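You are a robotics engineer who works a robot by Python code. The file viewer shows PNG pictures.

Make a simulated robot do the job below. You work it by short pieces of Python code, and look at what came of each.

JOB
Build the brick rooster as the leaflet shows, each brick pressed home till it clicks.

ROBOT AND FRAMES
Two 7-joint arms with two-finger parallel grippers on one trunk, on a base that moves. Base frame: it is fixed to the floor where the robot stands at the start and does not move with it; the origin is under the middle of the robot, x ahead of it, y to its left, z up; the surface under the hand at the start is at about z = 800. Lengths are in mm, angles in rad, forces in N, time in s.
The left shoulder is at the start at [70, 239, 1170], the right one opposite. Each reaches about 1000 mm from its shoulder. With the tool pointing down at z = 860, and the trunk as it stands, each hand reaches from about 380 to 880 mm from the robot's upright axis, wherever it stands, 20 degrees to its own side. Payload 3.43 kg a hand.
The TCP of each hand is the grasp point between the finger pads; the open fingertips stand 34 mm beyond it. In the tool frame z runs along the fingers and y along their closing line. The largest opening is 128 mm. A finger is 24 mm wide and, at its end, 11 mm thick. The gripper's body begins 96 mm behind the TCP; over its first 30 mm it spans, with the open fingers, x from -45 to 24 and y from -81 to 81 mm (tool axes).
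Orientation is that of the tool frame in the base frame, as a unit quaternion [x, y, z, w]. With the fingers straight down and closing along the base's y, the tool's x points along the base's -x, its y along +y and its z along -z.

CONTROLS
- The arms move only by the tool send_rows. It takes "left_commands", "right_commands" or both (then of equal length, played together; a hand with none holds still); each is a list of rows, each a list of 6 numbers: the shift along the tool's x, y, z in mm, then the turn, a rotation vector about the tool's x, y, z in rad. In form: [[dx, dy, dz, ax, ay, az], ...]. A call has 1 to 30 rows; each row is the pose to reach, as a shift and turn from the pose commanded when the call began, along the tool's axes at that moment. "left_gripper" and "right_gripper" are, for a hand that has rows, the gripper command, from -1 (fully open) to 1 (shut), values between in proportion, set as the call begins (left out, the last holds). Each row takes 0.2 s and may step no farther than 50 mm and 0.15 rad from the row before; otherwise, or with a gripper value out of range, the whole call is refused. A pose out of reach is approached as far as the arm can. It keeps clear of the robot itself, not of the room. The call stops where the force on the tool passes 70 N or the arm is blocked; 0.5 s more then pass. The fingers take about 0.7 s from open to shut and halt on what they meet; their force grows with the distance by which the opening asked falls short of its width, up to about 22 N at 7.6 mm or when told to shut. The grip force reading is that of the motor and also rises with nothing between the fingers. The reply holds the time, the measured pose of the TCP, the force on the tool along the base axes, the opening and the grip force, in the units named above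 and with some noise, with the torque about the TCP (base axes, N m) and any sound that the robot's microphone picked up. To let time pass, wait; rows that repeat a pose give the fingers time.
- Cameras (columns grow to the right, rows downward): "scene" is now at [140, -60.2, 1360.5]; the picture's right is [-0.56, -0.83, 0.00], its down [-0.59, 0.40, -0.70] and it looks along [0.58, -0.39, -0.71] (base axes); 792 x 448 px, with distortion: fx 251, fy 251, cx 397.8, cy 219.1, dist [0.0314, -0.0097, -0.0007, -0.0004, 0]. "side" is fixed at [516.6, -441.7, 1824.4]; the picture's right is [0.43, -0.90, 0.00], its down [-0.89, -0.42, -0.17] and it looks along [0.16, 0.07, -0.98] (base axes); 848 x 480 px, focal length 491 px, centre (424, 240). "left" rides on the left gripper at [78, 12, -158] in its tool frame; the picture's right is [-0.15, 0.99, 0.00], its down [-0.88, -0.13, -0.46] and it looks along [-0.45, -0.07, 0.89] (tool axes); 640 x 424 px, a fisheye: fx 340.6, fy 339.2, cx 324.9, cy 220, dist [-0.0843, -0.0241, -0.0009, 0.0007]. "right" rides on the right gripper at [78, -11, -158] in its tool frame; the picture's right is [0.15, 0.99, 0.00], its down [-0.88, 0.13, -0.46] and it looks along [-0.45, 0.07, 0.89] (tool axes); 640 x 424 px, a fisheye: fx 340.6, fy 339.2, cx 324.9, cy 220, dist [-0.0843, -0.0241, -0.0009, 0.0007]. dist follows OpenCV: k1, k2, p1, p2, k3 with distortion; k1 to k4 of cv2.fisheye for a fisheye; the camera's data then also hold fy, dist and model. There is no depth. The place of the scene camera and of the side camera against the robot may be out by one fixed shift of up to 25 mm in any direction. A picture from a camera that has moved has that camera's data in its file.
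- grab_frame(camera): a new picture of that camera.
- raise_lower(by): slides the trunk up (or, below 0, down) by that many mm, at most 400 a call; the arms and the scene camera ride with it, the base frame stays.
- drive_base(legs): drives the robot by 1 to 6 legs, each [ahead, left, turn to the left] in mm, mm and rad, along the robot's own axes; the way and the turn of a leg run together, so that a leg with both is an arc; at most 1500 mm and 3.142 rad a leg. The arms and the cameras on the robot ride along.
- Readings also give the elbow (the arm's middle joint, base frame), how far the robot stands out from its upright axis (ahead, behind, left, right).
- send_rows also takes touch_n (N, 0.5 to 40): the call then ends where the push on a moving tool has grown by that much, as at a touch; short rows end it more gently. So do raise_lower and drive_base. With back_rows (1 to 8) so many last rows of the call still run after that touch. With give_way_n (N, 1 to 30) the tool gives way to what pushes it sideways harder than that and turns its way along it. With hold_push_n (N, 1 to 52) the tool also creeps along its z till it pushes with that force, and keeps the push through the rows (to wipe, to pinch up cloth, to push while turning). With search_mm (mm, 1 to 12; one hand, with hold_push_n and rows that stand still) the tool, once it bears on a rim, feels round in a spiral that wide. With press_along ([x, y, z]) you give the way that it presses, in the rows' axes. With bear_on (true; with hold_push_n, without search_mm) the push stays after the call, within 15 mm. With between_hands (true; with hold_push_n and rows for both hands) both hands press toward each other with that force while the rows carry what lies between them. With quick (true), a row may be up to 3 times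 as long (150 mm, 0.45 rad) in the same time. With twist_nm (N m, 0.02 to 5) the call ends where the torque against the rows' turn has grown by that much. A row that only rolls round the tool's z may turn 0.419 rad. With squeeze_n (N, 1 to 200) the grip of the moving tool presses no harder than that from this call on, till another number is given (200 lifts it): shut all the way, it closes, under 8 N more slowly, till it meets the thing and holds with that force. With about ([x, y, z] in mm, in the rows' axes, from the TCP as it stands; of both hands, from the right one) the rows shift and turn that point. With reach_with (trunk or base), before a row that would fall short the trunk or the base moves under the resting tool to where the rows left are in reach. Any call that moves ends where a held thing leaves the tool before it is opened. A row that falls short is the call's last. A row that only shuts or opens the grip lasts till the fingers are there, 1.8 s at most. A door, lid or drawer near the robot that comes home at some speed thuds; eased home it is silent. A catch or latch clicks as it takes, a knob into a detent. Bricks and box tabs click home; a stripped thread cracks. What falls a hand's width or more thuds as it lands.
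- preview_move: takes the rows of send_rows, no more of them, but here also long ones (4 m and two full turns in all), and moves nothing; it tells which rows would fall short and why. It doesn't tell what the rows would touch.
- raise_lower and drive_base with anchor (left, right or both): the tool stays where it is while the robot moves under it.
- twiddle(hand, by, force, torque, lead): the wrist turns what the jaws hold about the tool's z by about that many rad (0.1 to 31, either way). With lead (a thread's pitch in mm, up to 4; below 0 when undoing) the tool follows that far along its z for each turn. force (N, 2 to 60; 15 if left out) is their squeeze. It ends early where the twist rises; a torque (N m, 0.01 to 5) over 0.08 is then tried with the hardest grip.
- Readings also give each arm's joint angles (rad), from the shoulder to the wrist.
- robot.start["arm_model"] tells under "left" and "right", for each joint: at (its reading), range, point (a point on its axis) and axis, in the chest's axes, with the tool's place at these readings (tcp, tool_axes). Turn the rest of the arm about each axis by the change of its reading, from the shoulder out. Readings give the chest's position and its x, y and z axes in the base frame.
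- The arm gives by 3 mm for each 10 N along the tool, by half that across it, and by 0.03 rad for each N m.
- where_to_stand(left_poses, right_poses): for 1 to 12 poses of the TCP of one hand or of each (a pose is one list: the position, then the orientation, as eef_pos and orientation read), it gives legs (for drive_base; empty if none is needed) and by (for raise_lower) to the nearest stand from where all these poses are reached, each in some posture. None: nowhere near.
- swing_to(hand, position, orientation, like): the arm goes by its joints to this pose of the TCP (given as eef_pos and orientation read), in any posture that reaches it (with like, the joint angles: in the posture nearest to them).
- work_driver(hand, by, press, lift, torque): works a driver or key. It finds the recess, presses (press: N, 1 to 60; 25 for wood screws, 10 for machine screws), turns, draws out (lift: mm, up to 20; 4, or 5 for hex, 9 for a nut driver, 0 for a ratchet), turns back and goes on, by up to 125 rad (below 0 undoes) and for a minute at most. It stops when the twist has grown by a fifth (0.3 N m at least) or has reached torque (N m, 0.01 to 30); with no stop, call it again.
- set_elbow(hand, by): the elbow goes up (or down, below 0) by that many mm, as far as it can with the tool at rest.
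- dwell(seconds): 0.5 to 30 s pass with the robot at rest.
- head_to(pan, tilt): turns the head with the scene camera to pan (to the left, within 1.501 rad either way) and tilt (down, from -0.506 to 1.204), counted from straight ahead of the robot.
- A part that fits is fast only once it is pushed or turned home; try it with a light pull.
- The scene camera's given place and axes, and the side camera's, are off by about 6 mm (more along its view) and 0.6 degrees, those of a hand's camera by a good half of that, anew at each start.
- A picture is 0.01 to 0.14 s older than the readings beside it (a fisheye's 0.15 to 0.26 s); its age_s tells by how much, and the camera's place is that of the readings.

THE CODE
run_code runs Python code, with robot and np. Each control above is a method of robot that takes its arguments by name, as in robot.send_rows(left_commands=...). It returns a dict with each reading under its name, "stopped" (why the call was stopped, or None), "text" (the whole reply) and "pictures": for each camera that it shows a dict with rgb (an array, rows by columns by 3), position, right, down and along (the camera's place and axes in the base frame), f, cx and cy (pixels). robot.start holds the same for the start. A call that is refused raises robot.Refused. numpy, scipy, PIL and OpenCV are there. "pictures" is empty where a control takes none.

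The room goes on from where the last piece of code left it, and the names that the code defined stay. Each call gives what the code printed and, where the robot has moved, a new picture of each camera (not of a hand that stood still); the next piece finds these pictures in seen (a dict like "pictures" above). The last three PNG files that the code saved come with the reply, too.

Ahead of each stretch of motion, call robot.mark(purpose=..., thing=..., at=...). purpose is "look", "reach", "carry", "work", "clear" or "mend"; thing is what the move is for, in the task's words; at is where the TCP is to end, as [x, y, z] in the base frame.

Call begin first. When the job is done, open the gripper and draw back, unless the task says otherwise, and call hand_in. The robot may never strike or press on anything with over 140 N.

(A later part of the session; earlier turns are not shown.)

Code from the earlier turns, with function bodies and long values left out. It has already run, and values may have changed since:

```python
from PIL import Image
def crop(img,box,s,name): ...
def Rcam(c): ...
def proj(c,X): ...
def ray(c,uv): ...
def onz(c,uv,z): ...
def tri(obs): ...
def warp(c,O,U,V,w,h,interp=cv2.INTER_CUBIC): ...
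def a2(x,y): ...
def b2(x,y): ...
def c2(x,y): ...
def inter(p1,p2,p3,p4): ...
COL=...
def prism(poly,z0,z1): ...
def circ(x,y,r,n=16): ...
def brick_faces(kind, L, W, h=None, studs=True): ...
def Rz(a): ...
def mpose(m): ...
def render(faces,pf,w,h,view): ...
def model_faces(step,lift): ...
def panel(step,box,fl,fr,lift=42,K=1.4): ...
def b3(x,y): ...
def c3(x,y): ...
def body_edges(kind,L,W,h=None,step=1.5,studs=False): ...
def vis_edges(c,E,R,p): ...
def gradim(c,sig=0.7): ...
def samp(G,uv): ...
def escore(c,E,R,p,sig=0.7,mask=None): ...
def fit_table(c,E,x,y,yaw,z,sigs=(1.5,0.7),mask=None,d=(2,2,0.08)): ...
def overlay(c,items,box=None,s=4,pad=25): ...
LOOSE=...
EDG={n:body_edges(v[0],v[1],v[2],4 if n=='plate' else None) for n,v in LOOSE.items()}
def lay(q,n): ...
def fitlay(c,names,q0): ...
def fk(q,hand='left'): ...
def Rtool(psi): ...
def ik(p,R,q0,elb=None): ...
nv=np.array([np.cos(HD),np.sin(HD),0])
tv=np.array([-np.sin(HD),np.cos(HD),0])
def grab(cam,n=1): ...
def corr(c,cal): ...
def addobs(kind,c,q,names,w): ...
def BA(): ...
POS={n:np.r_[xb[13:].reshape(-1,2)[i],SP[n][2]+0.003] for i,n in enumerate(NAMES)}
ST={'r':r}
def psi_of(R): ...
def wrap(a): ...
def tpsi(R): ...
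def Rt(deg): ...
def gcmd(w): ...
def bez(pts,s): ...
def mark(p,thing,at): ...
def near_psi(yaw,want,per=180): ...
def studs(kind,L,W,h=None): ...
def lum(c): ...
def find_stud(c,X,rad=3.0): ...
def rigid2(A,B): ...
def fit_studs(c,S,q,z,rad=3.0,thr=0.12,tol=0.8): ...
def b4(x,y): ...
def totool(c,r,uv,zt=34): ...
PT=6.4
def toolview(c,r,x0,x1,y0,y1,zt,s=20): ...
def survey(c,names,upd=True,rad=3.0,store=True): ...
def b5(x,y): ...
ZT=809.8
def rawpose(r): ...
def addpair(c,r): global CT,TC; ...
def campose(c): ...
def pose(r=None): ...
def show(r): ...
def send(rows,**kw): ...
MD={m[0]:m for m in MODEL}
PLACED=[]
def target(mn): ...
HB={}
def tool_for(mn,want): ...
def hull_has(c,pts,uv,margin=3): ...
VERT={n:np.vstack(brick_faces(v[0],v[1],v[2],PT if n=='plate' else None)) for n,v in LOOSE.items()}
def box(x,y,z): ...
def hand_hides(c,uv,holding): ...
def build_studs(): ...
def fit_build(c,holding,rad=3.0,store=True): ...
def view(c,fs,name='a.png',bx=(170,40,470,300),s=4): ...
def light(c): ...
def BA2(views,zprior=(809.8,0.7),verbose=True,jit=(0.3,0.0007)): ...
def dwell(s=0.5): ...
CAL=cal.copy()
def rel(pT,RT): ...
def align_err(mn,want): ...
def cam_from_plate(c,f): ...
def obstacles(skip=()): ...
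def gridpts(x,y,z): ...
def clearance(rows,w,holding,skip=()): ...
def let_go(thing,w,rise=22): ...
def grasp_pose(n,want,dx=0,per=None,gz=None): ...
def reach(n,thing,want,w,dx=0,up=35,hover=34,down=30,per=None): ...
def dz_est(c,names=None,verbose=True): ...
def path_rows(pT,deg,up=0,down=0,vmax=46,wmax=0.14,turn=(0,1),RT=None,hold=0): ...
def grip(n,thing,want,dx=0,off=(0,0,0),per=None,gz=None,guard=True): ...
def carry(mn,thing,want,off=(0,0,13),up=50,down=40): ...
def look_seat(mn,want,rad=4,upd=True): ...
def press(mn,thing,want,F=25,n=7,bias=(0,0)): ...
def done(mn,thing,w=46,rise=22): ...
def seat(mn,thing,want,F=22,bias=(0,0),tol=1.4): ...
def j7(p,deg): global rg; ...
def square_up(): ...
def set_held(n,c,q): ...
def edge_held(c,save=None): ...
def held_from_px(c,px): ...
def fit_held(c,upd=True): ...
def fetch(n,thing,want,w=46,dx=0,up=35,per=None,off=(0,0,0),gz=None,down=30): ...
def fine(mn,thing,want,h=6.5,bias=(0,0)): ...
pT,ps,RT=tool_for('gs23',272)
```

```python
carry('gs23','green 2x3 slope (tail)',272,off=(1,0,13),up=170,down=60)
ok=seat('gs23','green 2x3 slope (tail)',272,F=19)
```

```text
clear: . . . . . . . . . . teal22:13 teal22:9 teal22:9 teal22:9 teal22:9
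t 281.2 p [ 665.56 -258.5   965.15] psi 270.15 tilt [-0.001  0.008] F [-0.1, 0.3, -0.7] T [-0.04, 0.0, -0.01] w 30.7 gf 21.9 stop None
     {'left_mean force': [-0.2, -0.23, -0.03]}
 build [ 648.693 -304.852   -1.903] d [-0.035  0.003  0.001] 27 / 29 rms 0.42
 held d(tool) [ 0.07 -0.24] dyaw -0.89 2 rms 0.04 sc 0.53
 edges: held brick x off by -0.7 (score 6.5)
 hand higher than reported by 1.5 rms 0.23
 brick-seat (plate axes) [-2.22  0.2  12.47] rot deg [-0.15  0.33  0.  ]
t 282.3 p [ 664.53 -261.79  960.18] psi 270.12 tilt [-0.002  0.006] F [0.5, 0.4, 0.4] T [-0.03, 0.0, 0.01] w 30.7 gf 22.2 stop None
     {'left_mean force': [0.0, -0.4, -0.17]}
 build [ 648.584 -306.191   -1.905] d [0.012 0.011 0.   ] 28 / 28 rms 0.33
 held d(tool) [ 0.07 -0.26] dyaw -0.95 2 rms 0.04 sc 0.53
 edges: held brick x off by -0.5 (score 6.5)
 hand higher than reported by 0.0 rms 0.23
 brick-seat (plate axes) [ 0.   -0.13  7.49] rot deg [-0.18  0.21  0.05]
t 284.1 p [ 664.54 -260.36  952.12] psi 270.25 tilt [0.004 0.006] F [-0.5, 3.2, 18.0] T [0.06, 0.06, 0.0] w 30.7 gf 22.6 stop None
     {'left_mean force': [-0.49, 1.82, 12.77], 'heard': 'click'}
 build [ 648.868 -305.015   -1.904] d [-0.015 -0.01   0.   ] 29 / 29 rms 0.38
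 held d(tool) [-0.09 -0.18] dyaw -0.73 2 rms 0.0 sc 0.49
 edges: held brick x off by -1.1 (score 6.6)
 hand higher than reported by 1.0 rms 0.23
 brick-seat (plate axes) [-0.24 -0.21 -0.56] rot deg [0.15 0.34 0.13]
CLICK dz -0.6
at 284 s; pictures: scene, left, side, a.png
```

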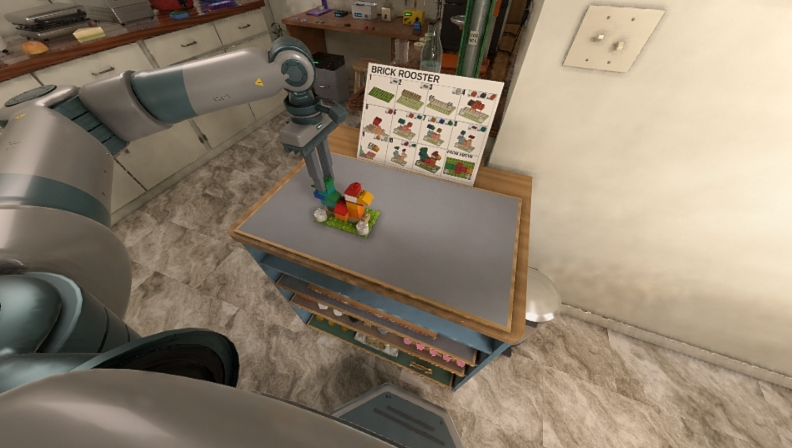

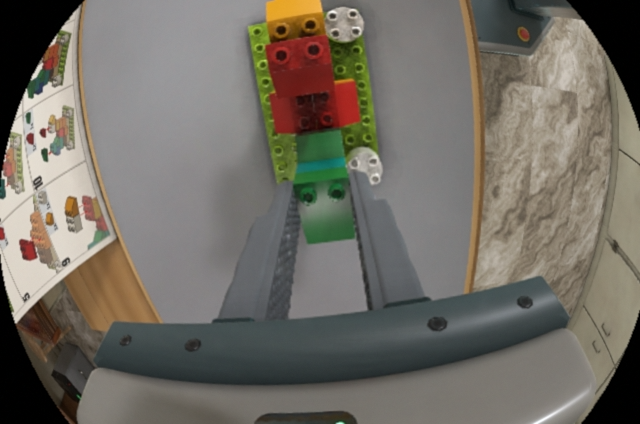

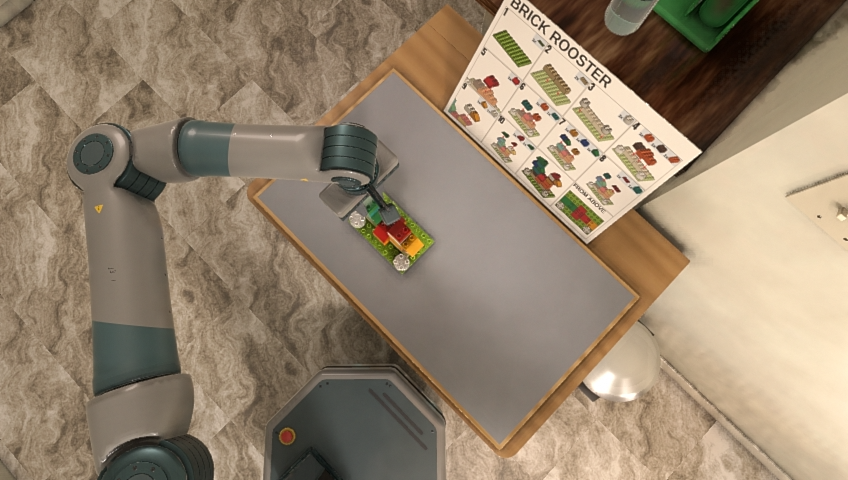

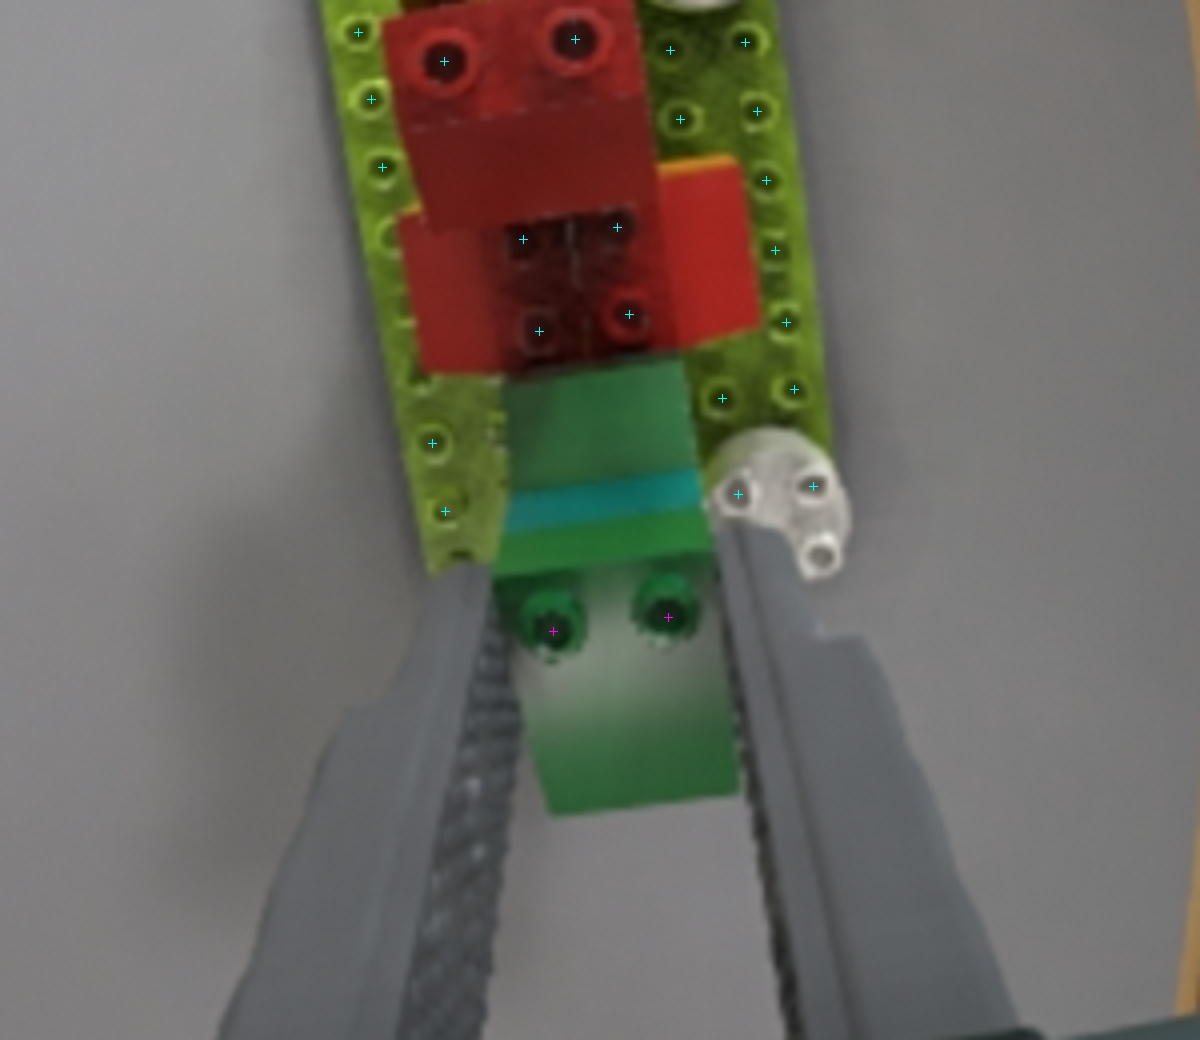

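```python
PLACED.append((HB['n'],'gs23')); HB.clear()
pT=550*nv+0*tv+[0,0,1040]
mark('clear','brick rooster',pT)
F=ST['r']['left_ft_force'][2]; send([[0,0,-(F-2)/2.2,0,0,0]])
send([[0,0,-1,0,0,0],[0,0,-14,0,0,0],[0,0,-32,0,0,0]],left_gripper=-1.0)
rows=path_rows(pT,270,up=40,hold=2); assert clearance(rows,128,False)>10
send(rows)
c=grab('left',5); fb=fit_build(c,False,rad=6,store=False); cc=corr(c,CAL)
its=[(EDG[n],Rz(target(mn)[1]),target(mn)[0]) for n,mn in PLACED]
allp=proj(cc,np.vstack([VERT[n]@R.T+p for (n,mn),(E,R,p) in zip(PLACED,its)])); bx=(max(0,int(allp[:,0].min()-20)),max(0,int(allp[:,1].min()-20)),int(allp[:,0].max()+30),int(allp[:,1].max()+20))
def persp(c,bx,s):
    Fs=[(f@Rz(POS['plate'][2]).T+np.r_[POS['plate'][:2],ZT],COL['lime']) for f in brick_faces('p',10,6,PT)]
    for n,mn in PLACED:
        p,yaw=target(mn); Fs+=[(f@Rz(yaw).T+p,COL[MD[mn][1]]) for f in brick_faces(*LOOSE[n][:3])]
    v=np.r_[POS['plate'][:2],ZT+60]-c['position']; v/=np.linalg.norm(v)
    return render(Fs,lambda X:(proj(c,X)-bx[:2]+0.5)*s,(bx[2]-bx[0])*s,(bx[3]-bx[1])*s,v)
A=np.array(crop(c['rgb'],bx,5,'a.png')); Image.fromarray(np.hstack([A,persp(cc,bx,5)])).save('a.png')
s2=grab('scene',5); crop(s2['rgb'],(290,55,520,250),6,'b.png')
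s3=grab('side',5); crop(s3['rgb'],(320,0,720,300),4,'c.png')
print(len(PLACED),POS['plate'])
```

```text
t 284.7 p [ 665.14 -262.23  952.1 ] psi 270.19 tilt [-0.001  0.009] F [-0.7, 1.0, 3.5] T [0.07, -0.03, -0.01] w 30.7 gf 22.1 stop None
t 285.7 p [ 663.78 -260.27  983.54] psi 270.22 tilt [-0.003  0.002] F [0.0, -0.7, 1.0] T [-0.01, -0.02, 0.0] w 127.6 gf 0.1 stop None
 clear: . . . . . . . . . .
t 287.8 p [ 520.98 -181.9  1038.77] psi 270.20 tilt [ 0.002 -0.   ] F [-0.2, 0.9, 0.2] T [0.01, 0.02, 0.02] w 127.6 gf 0.1 stop None
     {'left_mean force': [0.33, 0.18, -0.05]}
 build [ 648.737 -306.122   -1.905] d [-0.131 -1.107 -0.002] 27 / 30 rms 0.41
20 [ 648.737 -306.122   -1.905]
at 288 s; pictures: scene, left, side, a.png, b.png, c.png
```

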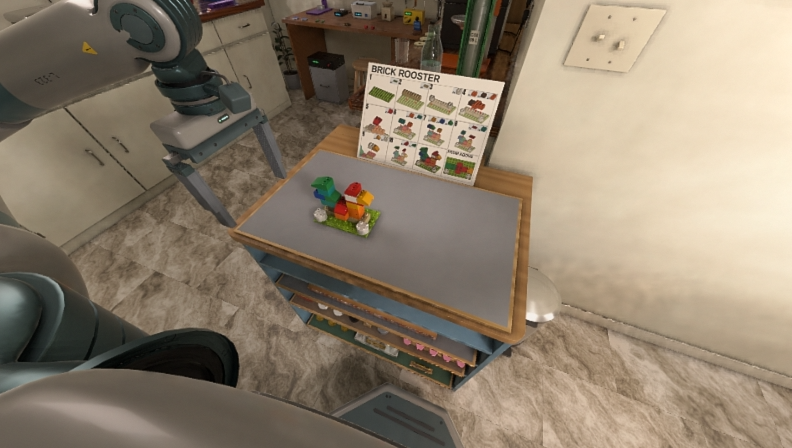

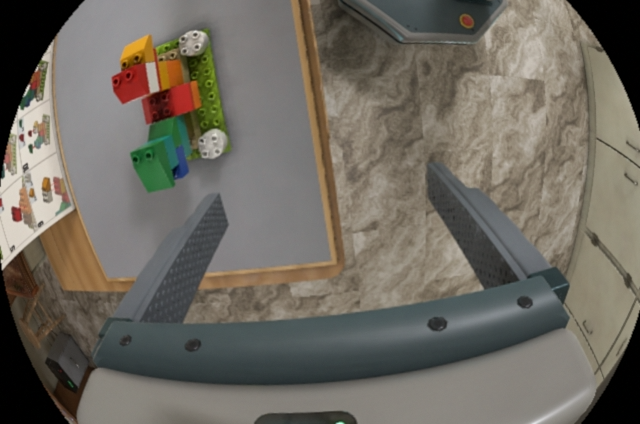

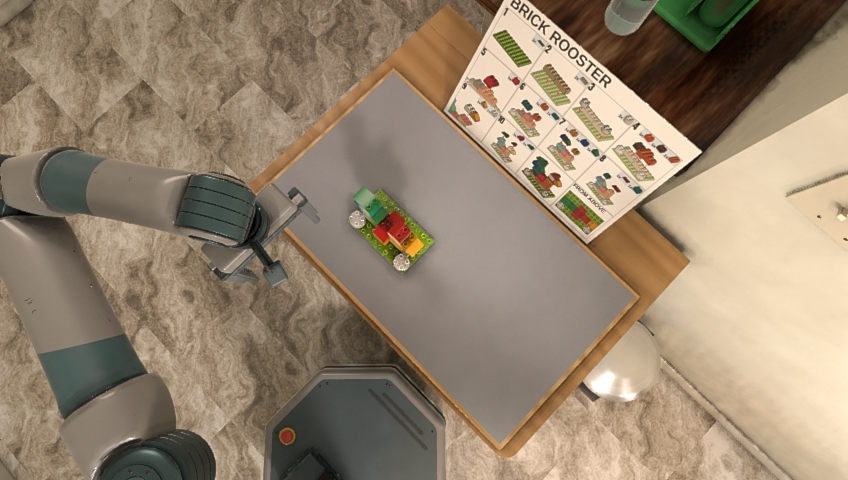

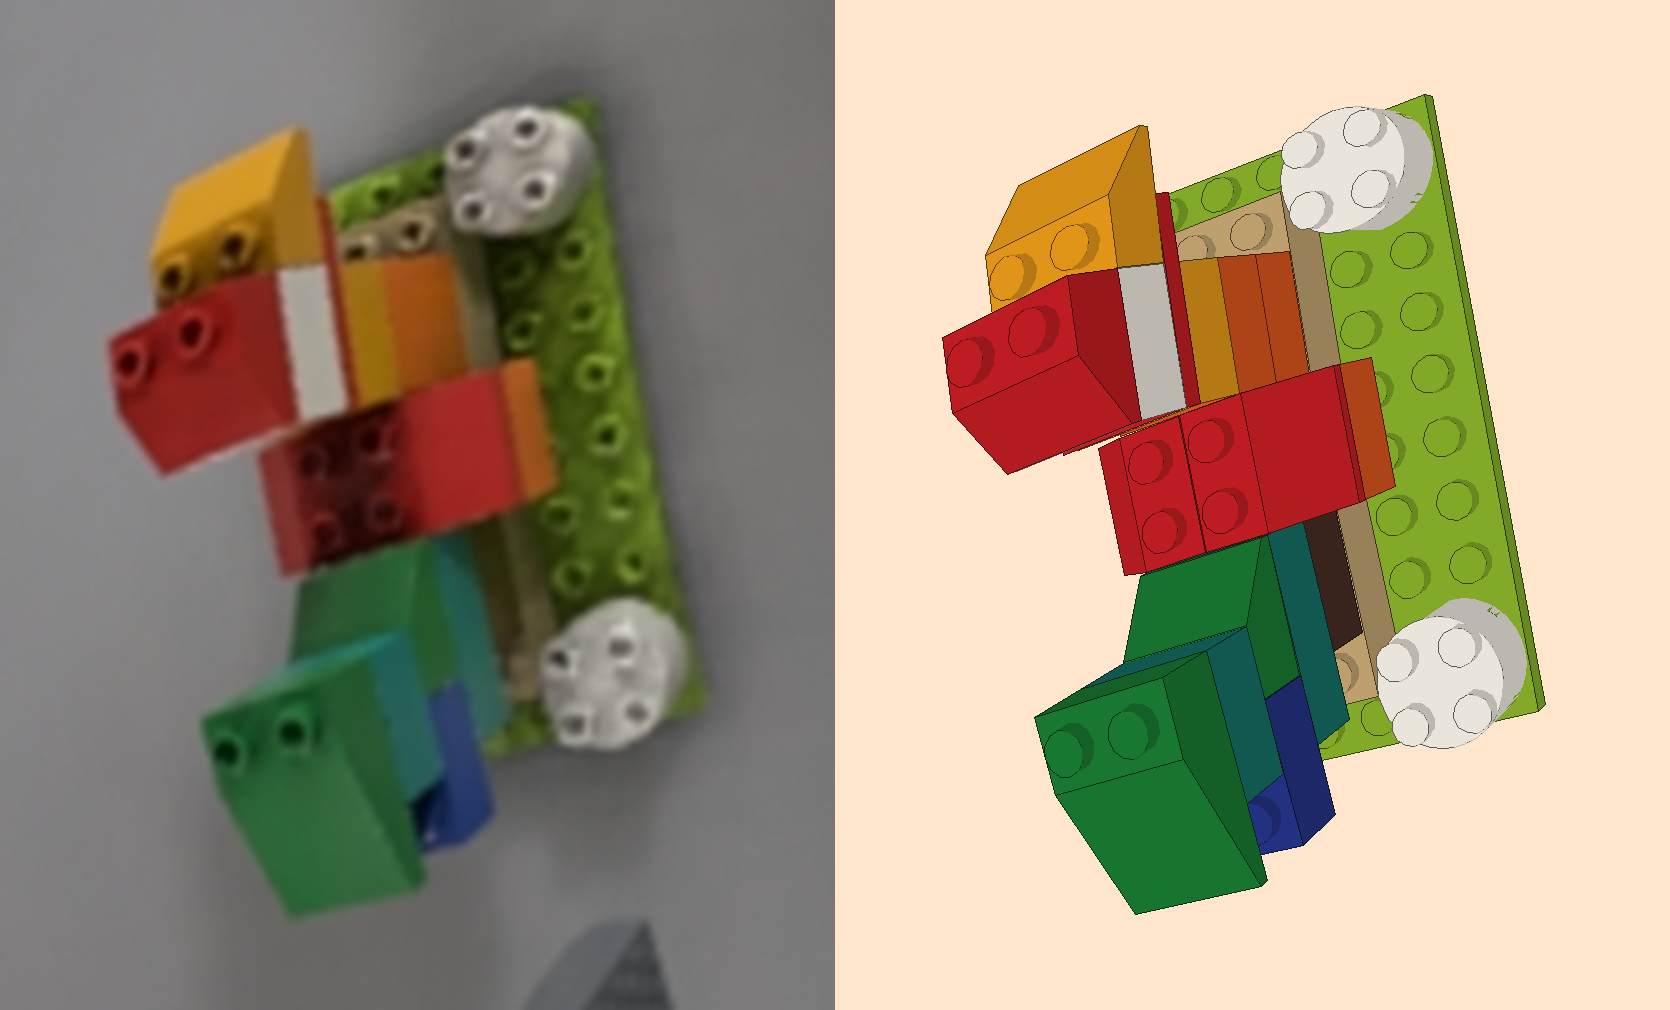

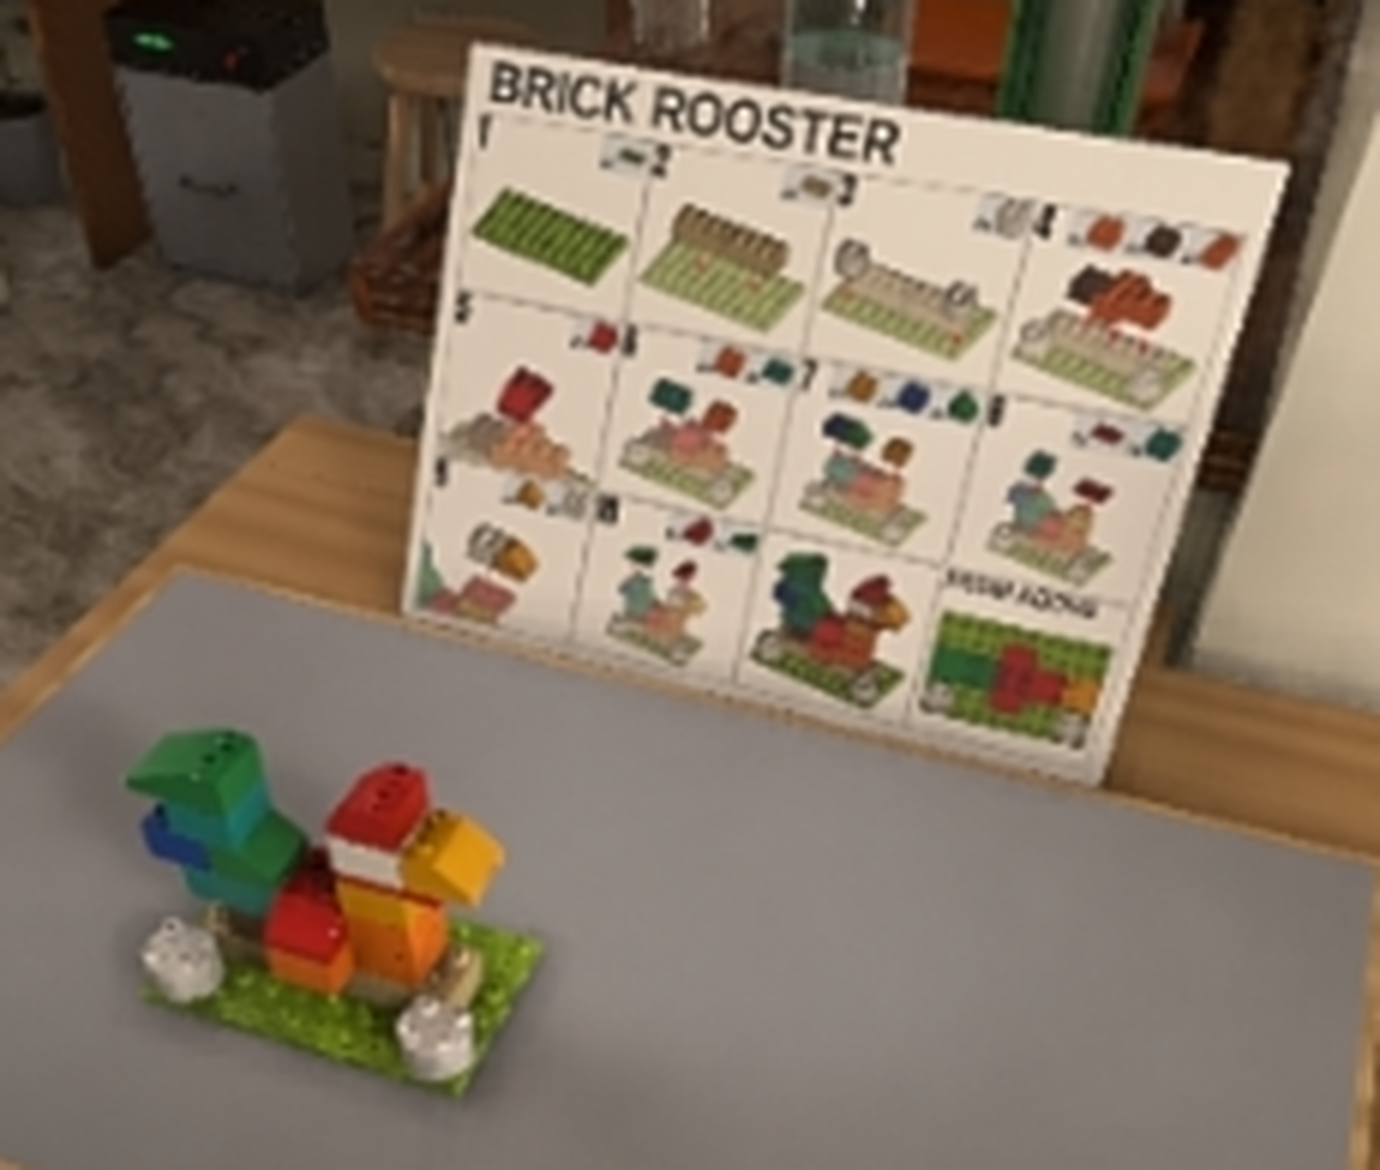

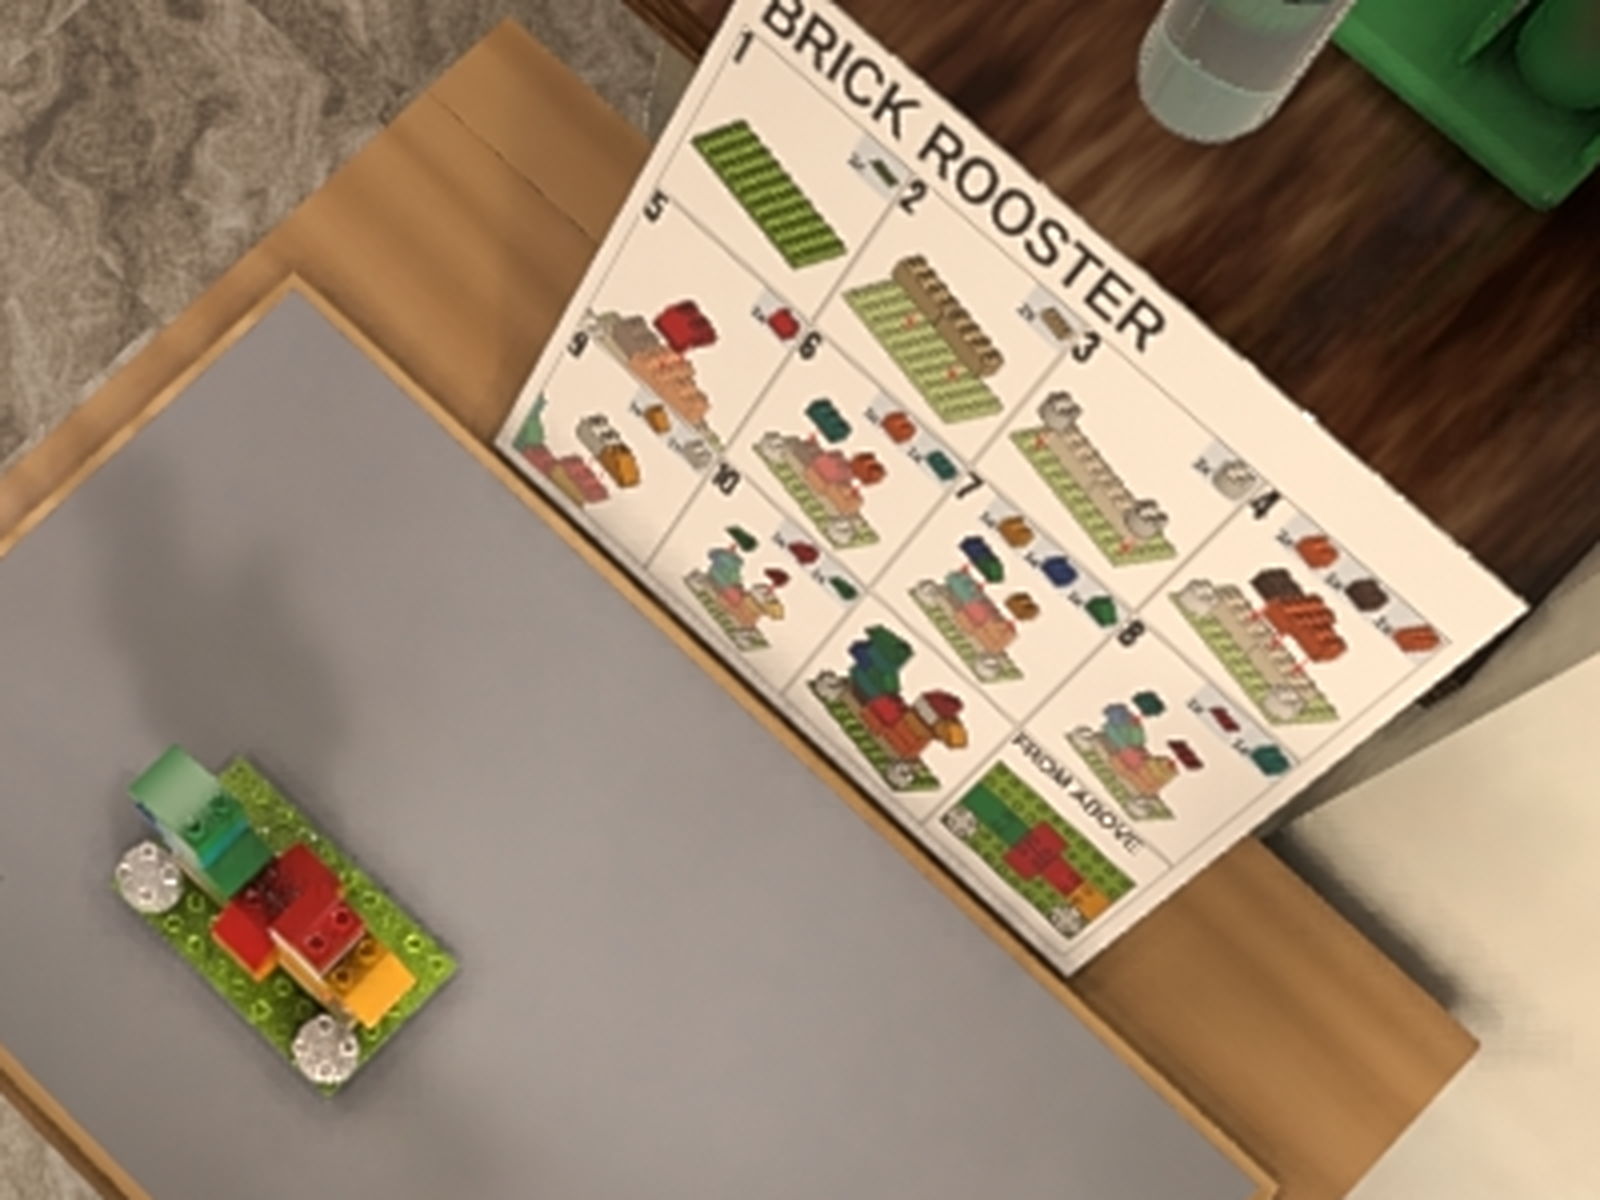

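```python
from PIL import Image
for cam in ["scene","side","left"]:
    r = robot.grab_frame(camera=cam)
    p = r["pictures"][cam]
    Image.fromarray(np.asarray(p["rgb"]).astype("uint8")).resize((p["rgb"].shape[1]*2,p["rgb"].shape[0]*2),Image.LANCZOS).save(f"final_{cam}.png")
print(r["text"][:1500])
```

```text
taken
at 288 s; pictures: final_scene.png, final_side.png, final_left.png
```

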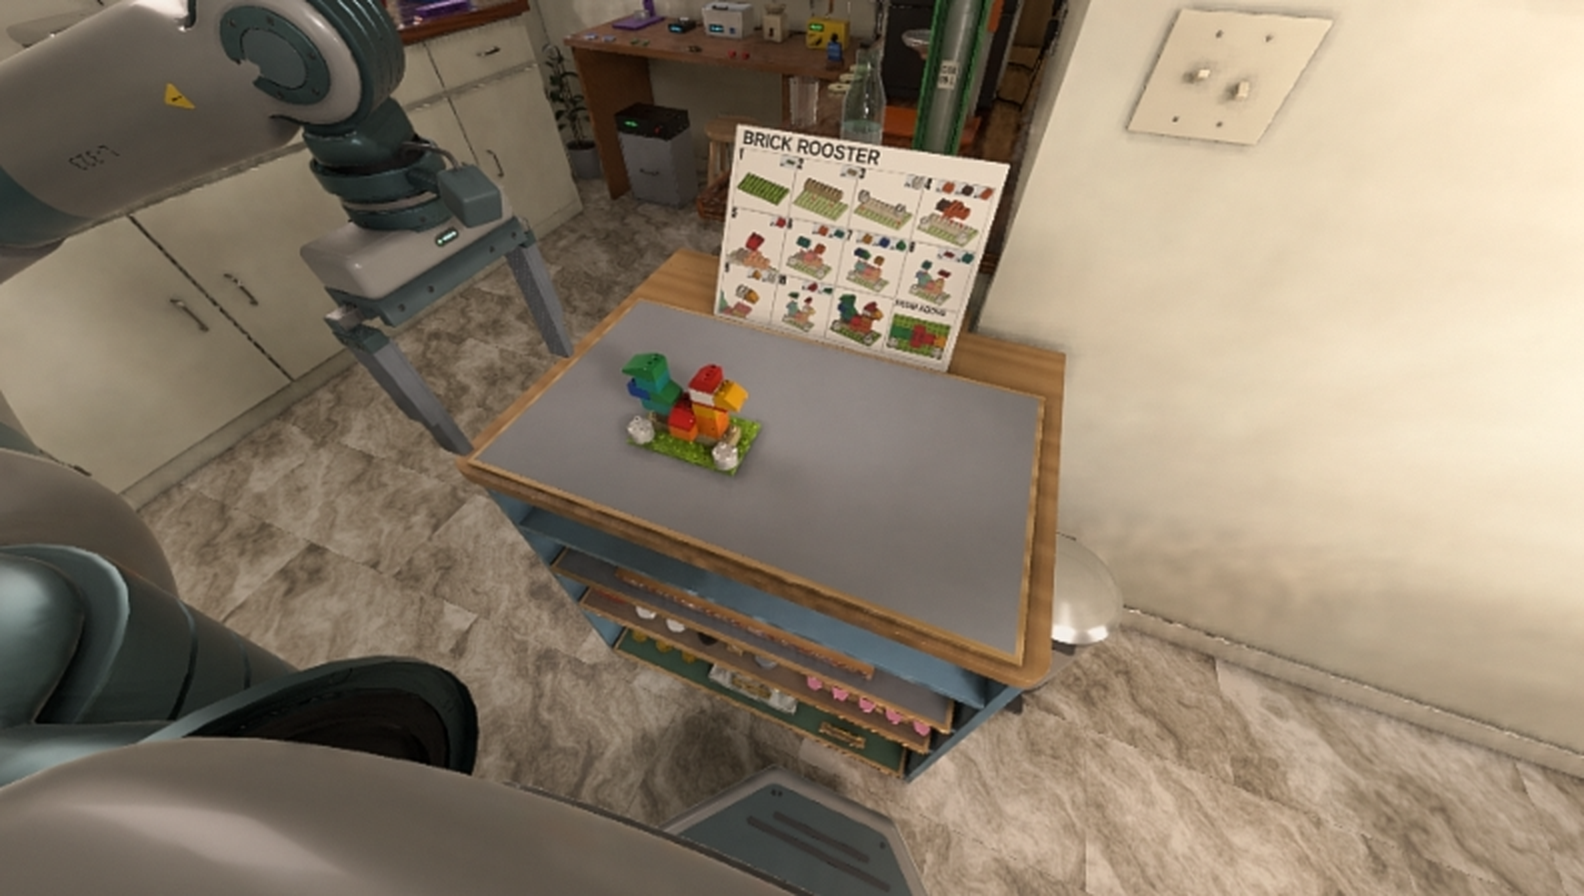

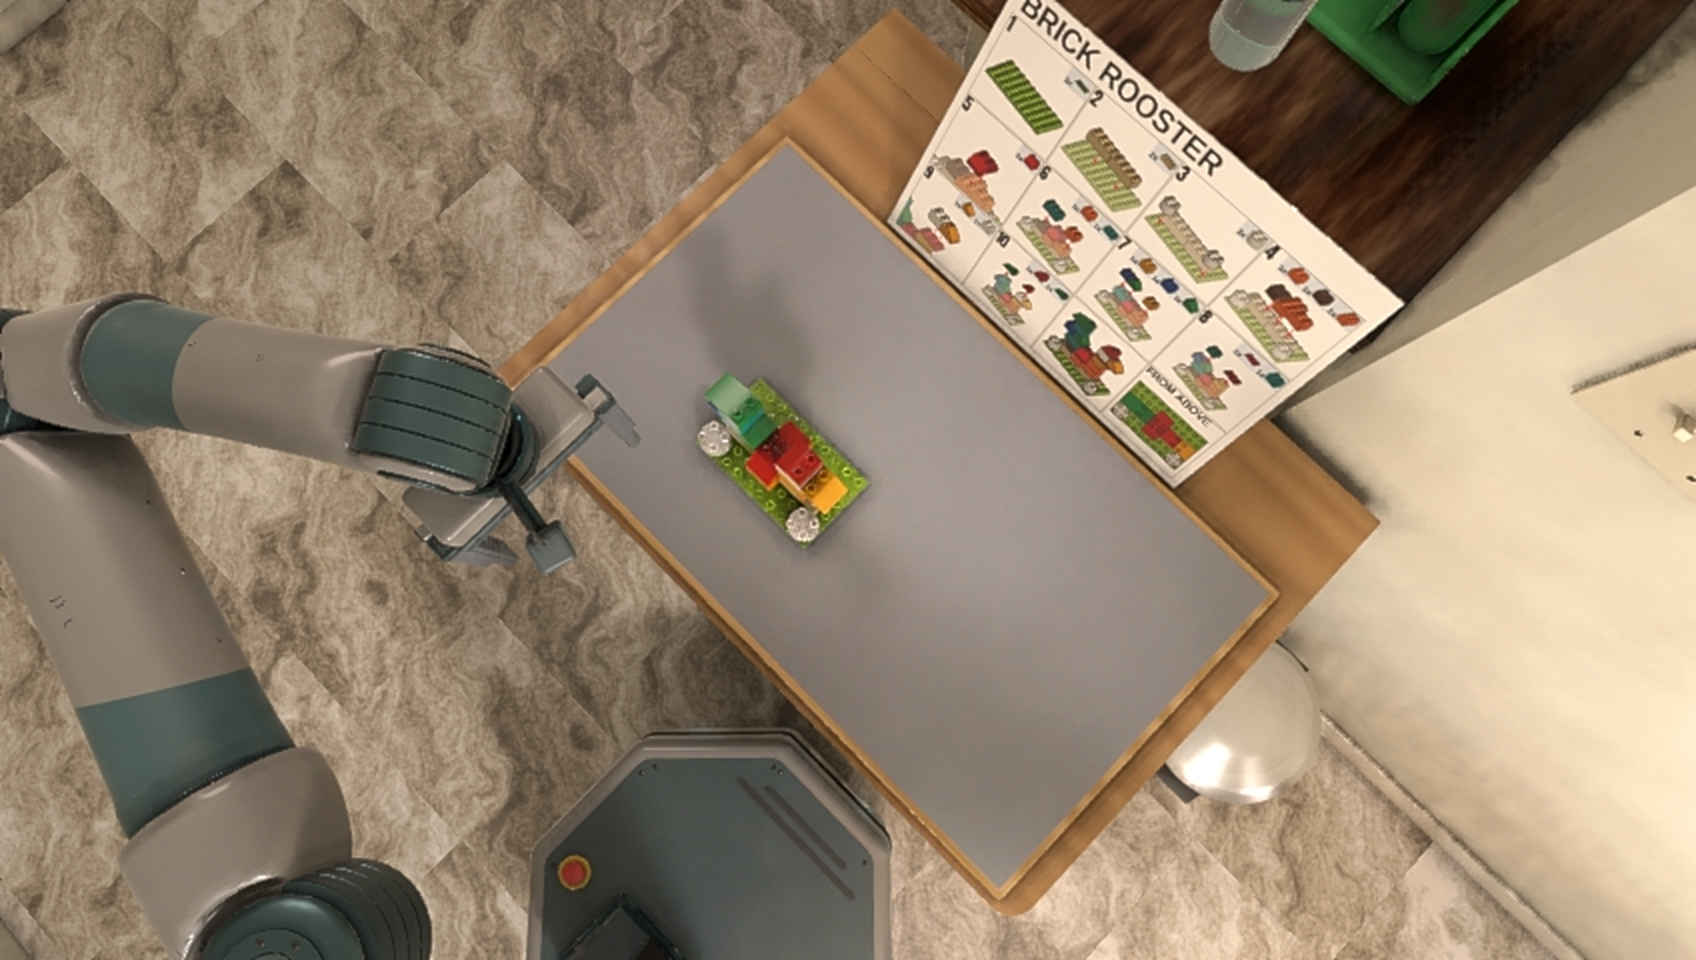

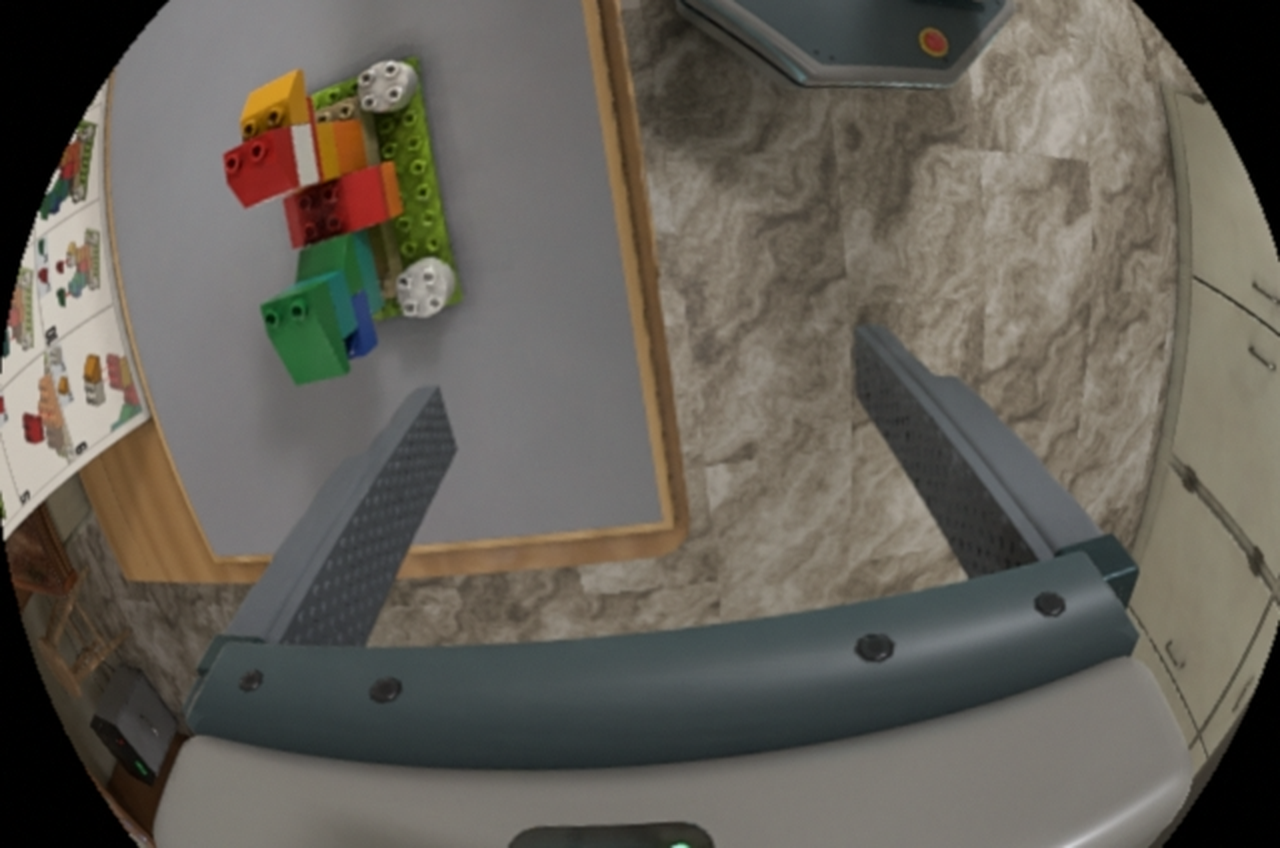

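Request:
hand_in()

```text
Handed in.
```

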